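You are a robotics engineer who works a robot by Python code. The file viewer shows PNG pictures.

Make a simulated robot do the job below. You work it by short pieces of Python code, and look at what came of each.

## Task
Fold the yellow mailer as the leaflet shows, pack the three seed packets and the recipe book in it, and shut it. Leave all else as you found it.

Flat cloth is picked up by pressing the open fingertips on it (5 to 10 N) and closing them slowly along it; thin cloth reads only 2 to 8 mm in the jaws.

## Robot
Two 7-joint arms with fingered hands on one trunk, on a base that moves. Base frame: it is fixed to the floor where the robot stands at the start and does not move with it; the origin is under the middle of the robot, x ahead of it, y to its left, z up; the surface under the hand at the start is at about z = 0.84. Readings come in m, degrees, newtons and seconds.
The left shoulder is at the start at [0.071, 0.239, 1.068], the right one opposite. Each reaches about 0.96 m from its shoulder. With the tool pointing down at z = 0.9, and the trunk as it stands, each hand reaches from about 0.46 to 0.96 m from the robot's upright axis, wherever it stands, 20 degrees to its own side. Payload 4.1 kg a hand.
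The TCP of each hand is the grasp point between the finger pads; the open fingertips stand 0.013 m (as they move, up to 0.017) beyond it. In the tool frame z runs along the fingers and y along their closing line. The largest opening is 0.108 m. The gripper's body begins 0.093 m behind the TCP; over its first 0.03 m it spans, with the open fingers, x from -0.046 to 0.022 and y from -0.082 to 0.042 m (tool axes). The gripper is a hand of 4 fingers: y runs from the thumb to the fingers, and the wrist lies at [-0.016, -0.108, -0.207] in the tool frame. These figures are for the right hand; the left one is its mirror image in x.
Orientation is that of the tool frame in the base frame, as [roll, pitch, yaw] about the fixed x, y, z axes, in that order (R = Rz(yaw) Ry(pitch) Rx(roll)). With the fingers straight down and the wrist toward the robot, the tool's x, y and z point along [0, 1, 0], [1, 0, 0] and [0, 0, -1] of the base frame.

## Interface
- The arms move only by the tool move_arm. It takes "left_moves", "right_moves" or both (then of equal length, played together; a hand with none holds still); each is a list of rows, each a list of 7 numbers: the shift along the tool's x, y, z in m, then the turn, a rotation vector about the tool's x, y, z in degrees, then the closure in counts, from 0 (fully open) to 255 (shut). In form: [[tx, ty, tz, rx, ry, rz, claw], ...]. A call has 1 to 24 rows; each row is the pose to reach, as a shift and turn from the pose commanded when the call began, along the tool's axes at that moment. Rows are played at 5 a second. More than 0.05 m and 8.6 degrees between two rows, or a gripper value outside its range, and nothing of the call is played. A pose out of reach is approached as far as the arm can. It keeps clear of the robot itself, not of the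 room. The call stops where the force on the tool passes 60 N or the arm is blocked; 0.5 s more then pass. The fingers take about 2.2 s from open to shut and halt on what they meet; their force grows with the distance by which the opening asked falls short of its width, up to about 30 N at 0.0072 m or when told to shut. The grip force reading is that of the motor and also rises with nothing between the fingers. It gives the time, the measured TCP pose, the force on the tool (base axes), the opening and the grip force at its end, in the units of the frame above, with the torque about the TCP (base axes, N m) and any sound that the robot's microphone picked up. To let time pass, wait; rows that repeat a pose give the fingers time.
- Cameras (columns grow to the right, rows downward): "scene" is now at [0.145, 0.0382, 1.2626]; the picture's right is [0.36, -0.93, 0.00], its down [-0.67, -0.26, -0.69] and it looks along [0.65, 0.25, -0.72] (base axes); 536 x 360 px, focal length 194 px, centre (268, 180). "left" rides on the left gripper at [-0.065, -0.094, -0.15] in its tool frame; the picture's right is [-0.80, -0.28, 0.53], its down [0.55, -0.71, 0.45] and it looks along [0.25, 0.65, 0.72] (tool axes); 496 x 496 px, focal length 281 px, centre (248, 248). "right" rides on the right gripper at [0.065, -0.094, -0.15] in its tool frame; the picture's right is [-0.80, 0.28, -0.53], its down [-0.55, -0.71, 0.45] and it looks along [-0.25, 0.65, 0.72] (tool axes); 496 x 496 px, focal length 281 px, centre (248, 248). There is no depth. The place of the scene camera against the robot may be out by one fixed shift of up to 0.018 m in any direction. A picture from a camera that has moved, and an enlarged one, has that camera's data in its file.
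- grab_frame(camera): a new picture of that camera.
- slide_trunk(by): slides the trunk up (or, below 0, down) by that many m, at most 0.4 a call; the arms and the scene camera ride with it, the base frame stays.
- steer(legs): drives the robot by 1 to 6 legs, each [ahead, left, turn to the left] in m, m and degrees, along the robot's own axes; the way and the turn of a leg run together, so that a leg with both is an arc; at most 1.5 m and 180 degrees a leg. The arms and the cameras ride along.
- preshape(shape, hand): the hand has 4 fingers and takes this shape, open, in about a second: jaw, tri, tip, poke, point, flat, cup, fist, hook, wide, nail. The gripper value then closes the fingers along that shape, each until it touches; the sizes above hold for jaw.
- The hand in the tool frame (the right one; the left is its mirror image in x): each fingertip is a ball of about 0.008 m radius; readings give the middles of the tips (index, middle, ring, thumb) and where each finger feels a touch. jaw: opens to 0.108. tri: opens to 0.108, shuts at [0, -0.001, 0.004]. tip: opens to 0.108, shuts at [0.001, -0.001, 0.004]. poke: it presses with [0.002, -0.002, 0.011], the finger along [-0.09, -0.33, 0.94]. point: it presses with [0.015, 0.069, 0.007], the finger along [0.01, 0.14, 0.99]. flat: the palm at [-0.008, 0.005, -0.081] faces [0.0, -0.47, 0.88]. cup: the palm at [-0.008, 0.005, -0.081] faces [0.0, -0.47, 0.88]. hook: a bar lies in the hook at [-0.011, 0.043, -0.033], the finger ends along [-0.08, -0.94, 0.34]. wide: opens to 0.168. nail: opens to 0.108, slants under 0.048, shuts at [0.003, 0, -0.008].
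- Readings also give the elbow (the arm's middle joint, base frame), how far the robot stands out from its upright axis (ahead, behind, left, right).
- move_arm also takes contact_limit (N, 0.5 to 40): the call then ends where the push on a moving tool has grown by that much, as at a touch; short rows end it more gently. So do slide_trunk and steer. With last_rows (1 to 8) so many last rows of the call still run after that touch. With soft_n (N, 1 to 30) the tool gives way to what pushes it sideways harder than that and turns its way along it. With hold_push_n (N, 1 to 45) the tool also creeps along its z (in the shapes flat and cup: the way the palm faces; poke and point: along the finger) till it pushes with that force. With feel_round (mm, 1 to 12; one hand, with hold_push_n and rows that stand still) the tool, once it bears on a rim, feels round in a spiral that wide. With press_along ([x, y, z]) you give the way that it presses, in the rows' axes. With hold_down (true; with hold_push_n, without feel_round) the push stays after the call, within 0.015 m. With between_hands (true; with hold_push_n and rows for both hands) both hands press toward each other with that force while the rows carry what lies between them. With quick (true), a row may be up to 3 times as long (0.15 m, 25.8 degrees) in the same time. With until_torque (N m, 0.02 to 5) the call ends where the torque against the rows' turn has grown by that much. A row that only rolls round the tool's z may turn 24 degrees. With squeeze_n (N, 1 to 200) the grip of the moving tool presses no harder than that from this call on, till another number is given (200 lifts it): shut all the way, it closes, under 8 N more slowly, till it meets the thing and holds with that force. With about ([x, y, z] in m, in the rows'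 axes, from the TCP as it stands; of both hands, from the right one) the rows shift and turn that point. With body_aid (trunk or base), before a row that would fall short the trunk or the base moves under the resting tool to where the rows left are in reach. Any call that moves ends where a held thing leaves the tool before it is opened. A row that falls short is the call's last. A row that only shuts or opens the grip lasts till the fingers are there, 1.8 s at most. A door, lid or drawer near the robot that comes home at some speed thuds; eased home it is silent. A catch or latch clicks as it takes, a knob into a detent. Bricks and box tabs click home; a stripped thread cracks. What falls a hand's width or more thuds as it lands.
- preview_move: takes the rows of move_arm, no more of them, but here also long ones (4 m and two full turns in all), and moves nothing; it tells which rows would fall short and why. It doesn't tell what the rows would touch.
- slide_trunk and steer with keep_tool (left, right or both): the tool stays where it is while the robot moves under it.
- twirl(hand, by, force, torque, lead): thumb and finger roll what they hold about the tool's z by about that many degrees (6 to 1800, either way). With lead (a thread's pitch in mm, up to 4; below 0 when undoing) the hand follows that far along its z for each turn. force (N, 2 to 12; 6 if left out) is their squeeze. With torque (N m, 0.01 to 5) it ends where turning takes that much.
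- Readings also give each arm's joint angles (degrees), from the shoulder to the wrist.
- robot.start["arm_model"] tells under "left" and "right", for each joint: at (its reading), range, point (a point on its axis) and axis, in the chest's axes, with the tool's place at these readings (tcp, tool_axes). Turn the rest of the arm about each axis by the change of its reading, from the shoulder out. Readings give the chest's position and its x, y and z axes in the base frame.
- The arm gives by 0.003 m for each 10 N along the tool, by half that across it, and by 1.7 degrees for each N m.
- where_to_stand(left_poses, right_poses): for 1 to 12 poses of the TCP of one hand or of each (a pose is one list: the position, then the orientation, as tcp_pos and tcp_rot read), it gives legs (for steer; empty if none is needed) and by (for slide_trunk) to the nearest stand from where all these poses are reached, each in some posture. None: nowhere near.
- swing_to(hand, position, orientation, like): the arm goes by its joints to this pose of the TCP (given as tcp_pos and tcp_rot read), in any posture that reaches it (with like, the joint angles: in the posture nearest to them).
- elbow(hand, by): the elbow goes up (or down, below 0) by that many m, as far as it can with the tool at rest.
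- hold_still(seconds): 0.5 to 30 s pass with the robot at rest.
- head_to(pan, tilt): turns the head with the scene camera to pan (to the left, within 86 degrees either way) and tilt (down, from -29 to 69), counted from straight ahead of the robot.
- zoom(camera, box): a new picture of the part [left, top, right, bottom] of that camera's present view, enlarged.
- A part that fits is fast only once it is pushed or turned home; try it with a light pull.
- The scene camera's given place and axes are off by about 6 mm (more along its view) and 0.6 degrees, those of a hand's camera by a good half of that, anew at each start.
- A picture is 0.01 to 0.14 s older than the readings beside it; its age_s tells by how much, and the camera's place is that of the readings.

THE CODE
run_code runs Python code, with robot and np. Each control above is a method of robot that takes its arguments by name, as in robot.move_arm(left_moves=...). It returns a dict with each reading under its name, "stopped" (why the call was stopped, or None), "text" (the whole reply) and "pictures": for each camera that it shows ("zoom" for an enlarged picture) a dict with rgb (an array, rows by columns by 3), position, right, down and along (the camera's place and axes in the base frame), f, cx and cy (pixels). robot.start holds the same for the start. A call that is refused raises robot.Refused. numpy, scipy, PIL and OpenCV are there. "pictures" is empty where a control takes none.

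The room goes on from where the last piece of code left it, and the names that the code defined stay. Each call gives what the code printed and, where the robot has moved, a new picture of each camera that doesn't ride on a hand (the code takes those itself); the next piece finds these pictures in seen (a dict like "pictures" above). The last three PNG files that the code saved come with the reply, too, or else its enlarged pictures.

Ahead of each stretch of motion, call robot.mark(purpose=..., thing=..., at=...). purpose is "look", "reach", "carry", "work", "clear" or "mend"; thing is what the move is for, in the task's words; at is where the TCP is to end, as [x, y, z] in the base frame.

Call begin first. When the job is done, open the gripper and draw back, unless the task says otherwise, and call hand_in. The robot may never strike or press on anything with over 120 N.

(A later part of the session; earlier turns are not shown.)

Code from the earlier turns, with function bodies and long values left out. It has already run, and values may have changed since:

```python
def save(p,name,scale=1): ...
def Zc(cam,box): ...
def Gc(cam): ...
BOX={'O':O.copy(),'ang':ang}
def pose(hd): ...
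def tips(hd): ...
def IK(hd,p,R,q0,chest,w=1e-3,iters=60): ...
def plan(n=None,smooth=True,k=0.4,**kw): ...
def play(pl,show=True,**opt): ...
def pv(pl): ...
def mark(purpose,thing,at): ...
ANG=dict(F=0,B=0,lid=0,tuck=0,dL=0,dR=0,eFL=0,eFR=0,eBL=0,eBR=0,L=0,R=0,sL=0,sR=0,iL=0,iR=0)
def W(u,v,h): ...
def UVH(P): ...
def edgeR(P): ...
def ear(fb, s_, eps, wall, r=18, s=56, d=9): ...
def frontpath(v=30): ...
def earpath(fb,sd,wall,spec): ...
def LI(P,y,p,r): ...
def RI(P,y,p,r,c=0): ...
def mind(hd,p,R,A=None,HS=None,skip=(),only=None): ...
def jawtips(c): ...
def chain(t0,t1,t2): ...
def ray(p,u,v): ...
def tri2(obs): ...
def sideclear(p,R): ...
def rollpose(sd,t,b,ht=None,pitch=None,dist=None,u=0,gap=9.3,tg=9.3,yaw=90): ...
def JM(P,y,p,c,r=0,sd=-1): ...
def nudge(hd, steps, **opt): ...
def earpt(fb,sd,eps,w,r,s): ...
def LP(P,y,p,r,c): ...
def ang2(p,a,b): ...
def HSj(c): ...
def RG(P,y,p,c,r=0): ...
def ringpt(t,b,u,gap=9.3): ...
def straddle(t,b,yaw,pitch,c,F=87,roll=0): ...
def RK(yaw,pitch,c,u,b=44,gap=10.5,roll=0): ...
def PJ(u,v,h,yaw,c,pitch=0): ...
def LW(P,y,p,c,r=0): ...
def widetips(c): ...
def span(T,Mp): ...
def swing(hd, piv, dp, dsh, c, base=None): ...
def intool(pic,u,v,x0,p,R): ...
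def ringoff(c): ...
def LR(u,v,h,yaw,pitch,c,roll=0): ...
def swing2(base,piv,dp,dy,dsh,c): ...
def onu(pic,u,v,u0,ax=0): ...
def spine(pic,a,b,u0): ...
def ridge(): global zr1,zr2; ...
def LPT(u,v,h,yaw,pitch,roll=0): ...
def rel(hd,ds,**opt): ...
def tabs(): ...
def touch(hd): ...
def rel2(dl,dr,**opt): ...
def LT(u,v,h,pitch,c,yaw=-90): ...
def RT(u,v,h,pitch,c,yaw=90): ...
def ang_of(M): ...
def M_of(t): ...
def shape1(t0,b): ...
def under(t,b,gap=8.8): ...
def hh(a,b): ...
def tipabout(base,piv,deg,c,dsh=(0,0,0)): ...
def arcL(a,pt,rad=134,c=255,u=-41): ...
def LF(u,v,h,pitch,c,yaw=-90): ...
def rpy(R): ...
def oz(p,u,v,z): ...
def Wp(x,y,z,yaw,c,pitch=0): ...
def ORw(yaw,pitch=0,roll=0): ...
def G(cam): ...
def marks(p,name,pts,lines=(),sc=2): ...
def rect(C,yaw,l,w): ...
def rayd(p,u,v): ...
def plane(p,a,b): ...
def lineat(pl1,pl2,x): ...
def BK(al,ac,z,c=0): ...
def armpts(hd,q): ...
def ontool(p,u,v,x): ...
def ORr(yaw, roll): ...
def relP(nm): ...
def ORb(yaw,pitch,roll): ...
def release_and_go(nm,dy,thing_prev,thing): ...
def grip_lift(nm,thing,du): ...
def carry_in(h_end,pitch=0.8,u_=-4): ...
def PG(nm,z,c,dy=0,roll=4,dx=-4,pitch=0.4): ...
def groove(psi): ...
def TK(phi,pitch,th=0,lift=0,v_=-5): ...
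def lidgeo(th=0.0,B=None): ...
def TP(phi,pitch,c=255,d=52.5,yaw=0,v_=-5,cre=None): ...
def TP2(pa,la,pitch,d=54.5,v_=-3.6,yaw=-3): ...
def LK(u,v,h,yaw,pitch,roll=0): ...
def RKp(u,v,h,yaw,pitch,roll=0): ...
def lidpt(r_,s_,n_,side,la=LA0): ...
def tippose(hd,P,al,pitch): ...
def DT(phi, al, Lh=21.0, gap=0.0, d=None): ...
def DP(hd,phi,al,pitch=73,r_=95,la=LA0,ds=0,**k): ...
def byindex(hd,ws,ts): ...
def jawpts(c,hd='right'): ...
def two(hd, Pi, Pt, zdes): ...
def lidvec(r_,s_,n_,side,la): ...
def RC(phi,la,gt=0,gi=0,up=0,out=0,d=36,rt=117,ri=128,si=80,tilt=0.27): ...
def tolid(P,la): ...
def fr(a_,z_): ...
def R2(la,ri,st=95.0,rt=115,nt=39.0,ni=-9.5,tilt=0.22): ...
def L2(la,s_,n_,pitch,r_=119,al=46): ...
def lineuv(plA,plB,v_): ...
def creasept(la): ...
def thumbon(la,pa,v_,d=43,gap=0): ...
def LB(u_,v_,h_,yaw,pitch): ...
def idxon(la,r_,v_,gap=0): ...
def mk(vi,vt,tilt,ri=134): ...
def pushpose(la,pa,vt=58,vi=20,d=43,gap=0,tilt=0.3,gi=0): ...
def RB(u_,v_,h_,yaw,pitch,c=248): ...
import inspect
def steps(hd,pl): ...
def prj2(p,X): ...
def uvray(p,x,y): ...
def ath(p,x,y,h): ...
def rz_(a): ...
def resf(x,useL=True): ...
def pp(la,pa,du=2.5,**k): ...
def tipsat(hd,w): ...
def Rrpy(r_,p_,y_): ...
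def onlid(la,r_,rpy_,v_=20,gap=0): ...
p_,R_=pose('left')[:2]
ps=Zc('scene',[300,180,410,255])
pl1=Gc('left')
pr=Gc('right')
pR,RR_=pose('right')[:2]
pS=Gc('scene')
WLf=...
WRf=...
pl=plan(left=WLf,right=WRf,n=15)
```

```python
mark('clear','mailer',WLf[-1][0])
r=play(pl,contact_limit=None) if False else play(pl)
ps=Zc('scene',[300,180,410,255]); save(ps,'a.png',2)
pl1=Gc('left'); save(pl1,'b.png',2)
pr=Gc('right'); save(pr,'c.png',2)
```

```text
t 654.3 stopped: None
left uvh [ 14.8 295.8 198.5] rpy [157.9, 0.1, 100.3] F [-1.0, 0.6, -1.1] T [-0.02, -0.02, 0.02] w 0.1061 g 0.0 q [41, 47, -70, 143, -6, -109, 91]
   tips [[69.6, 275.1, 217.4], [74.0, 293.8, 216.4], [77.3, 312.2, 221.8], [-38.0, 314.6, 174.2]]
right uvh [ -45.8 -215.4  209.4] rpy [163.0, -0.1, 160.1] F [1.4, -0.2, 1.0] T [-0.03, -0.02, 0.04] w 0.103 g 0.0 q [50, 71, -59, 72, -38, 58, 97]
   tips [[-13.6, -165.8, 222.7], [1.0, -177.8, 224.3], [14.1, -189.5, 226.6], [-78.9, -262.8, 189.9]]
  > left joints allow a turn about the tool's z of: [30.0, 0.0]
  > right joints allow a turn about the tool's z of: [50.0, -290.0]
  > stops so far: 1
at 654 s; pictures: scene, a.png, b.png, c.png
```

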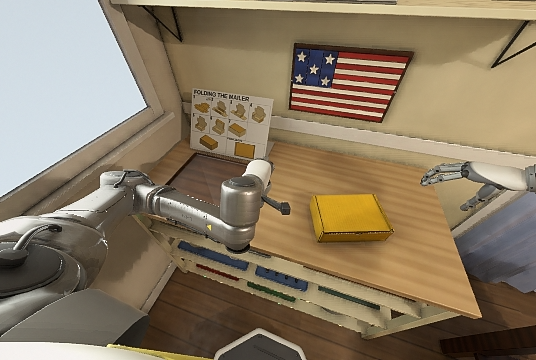

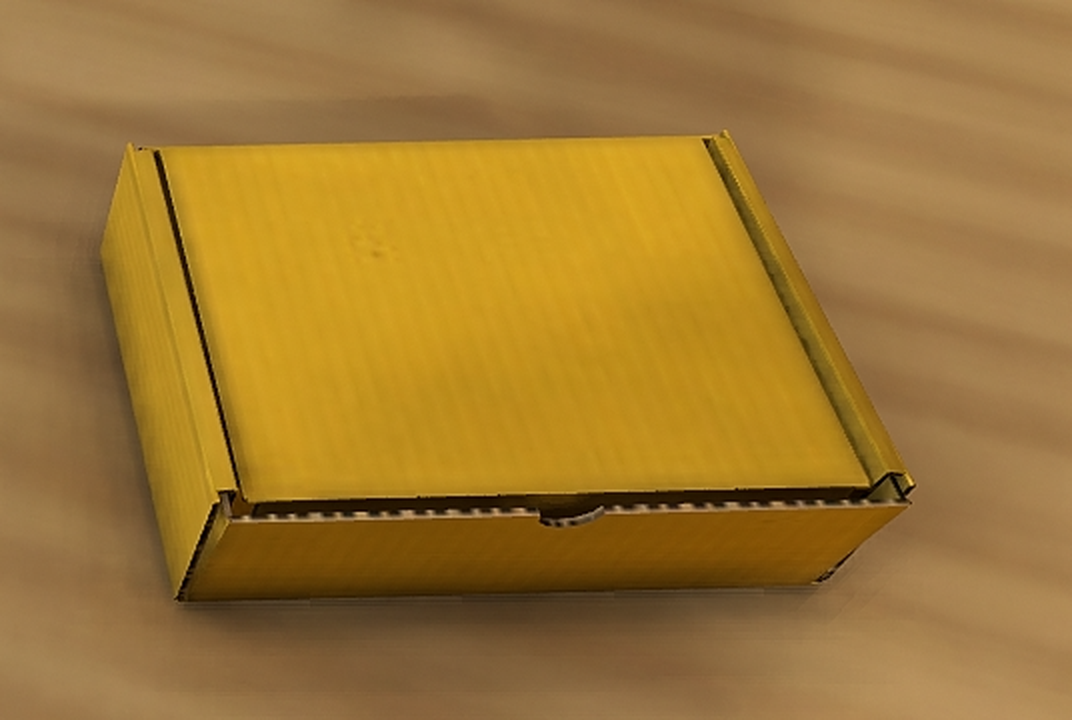

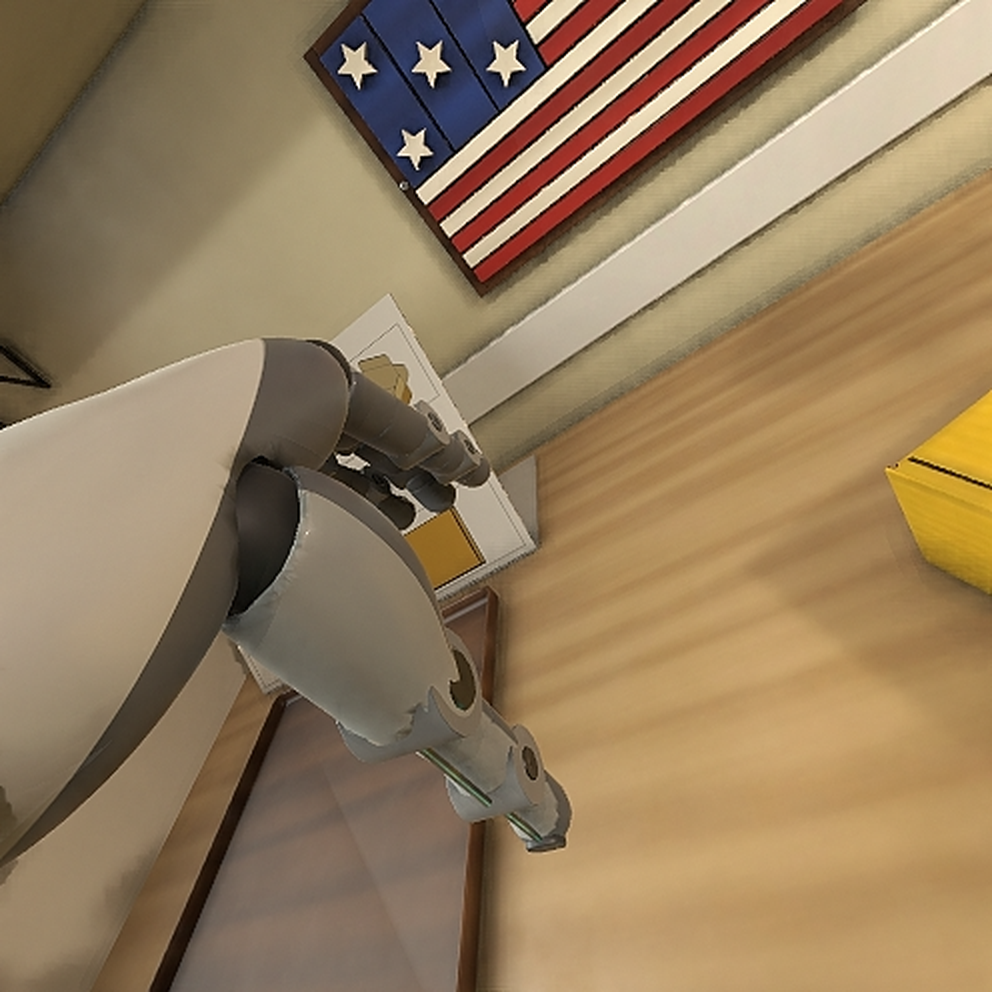

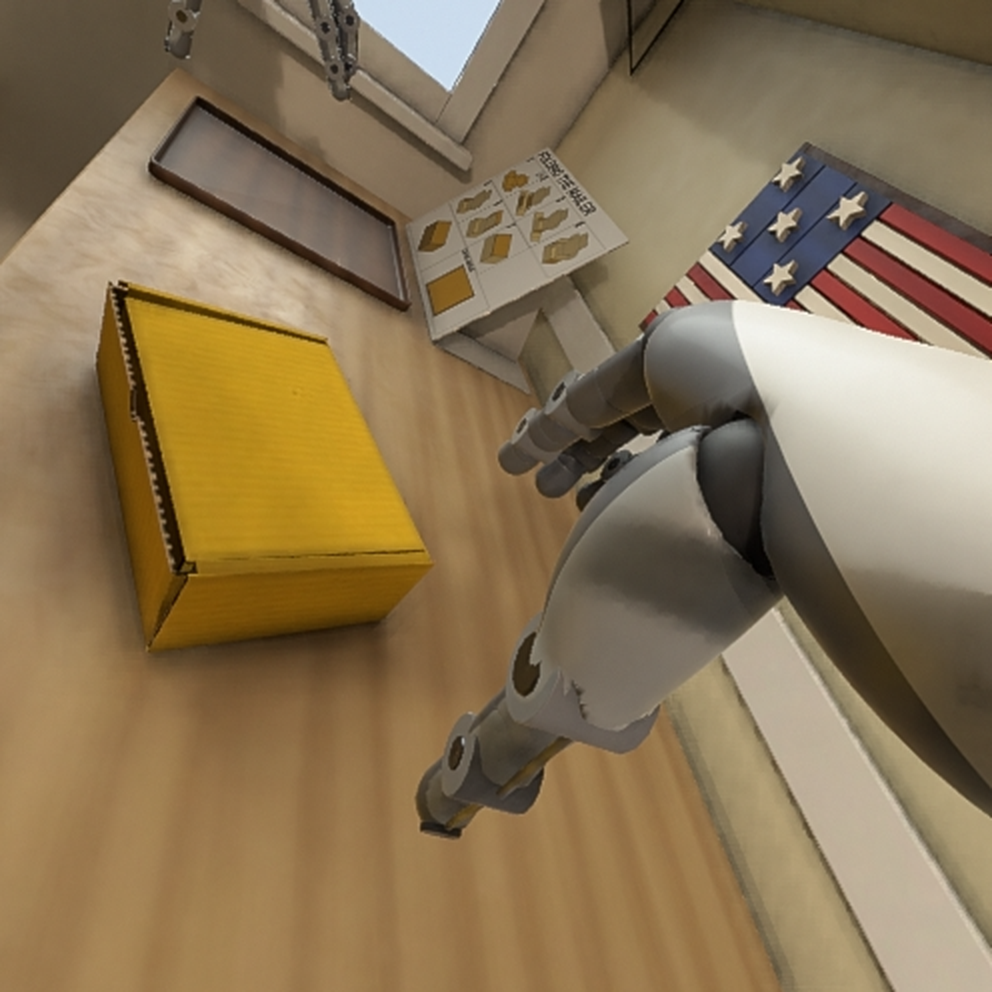

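```python
before=ps['rgb'].astype(float)
mark('look','mailer',pose('left')[0])
r=robot.hold_still(seconds=4)
ps2=Zc('scene',[300,180,410,255]); save(ps2,'a.png',2)
import cv2
d=np.abs(cv2.GaussianBlur(ps2['rgb'].astype(float),(5,5),0)-cv2.GaussianBlur(before,(5,5),0)).mean(2)
print(d.mean(),d.max())
pz=Zc('scene',[175,85,290,165]); save(pz,'b.png',2)
pz2=Zc('right',[30,130,230,330]); save(pz2,'c.png',2)
```

```text
0.37119911915034204 6.571614583333333
at 658 s; pictures: scene, a.png, b.png, c.png
```

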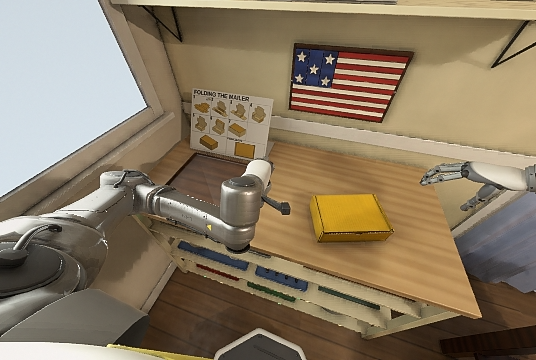

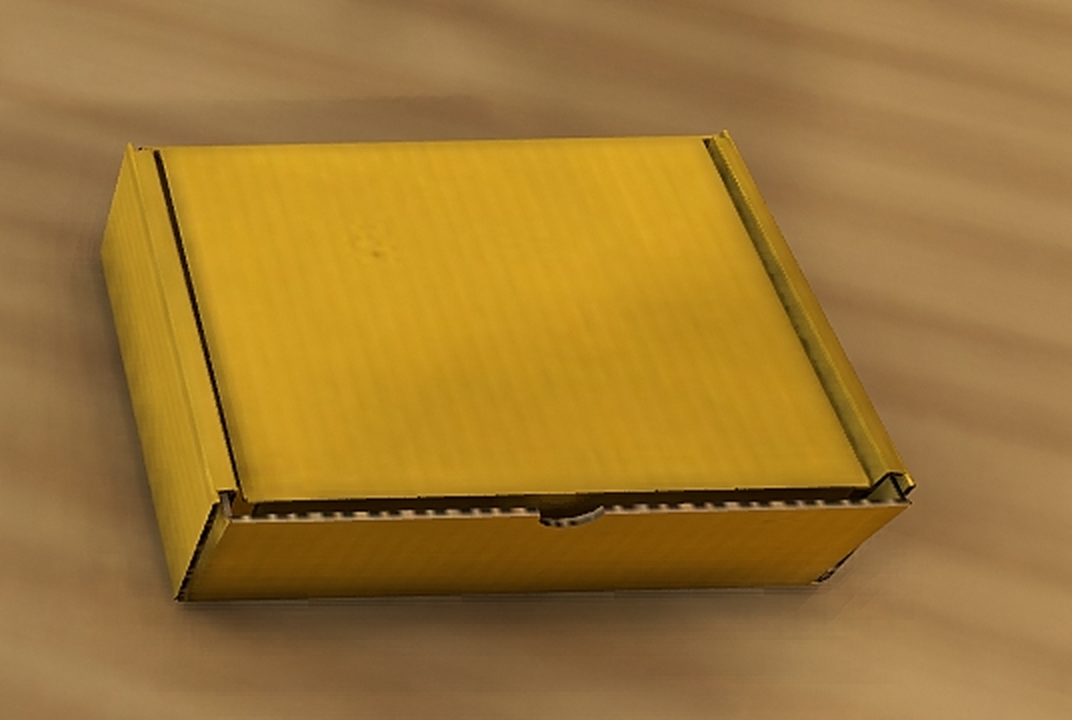

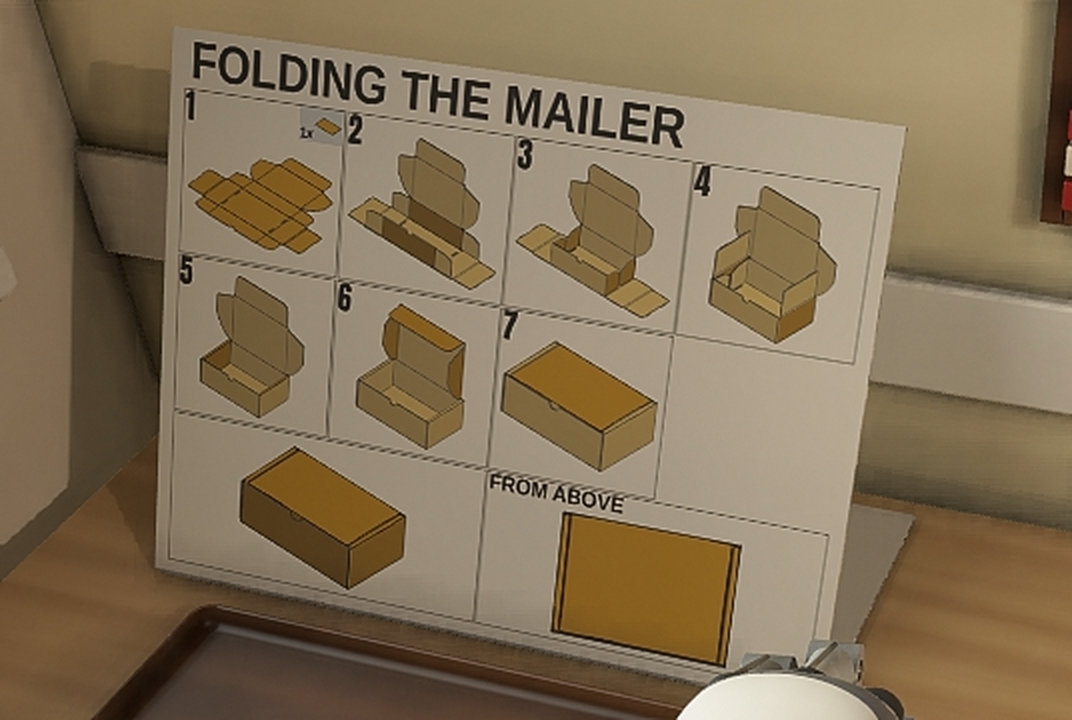

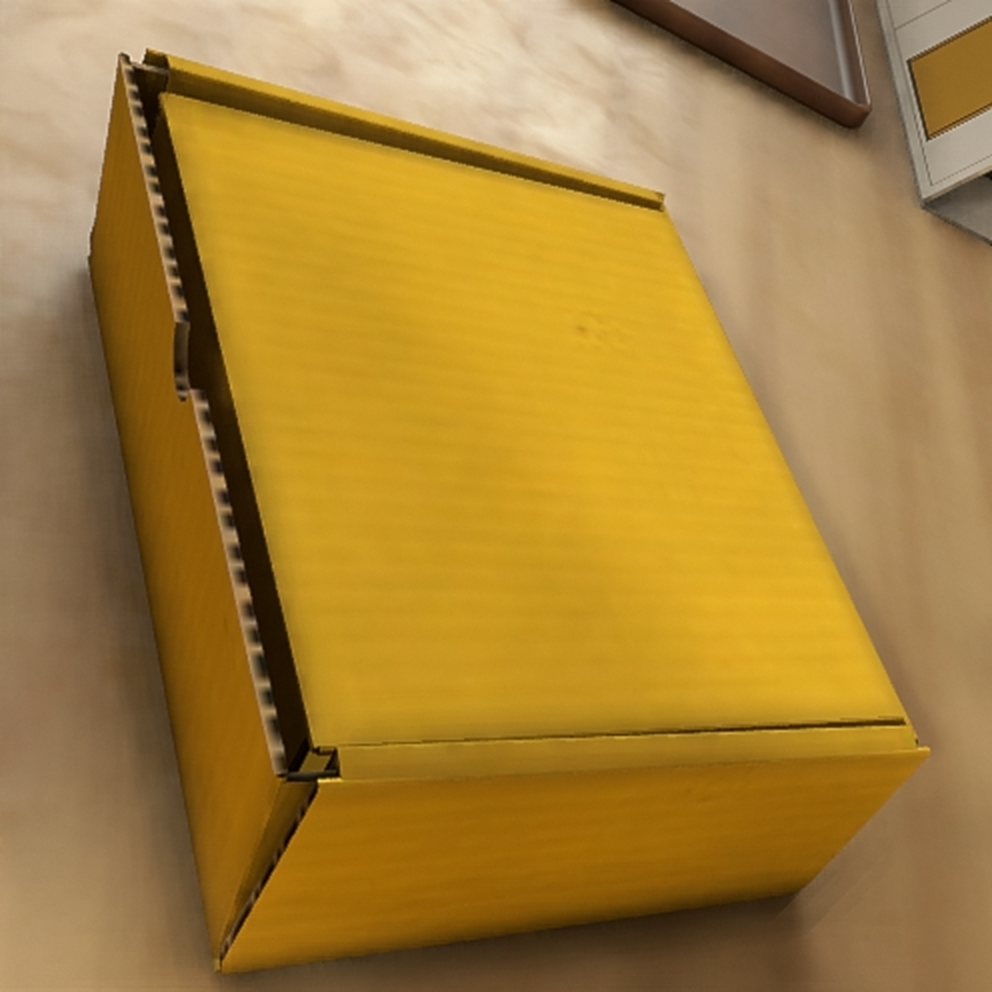

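Request:
hand_in()

```text
Handed in.
```

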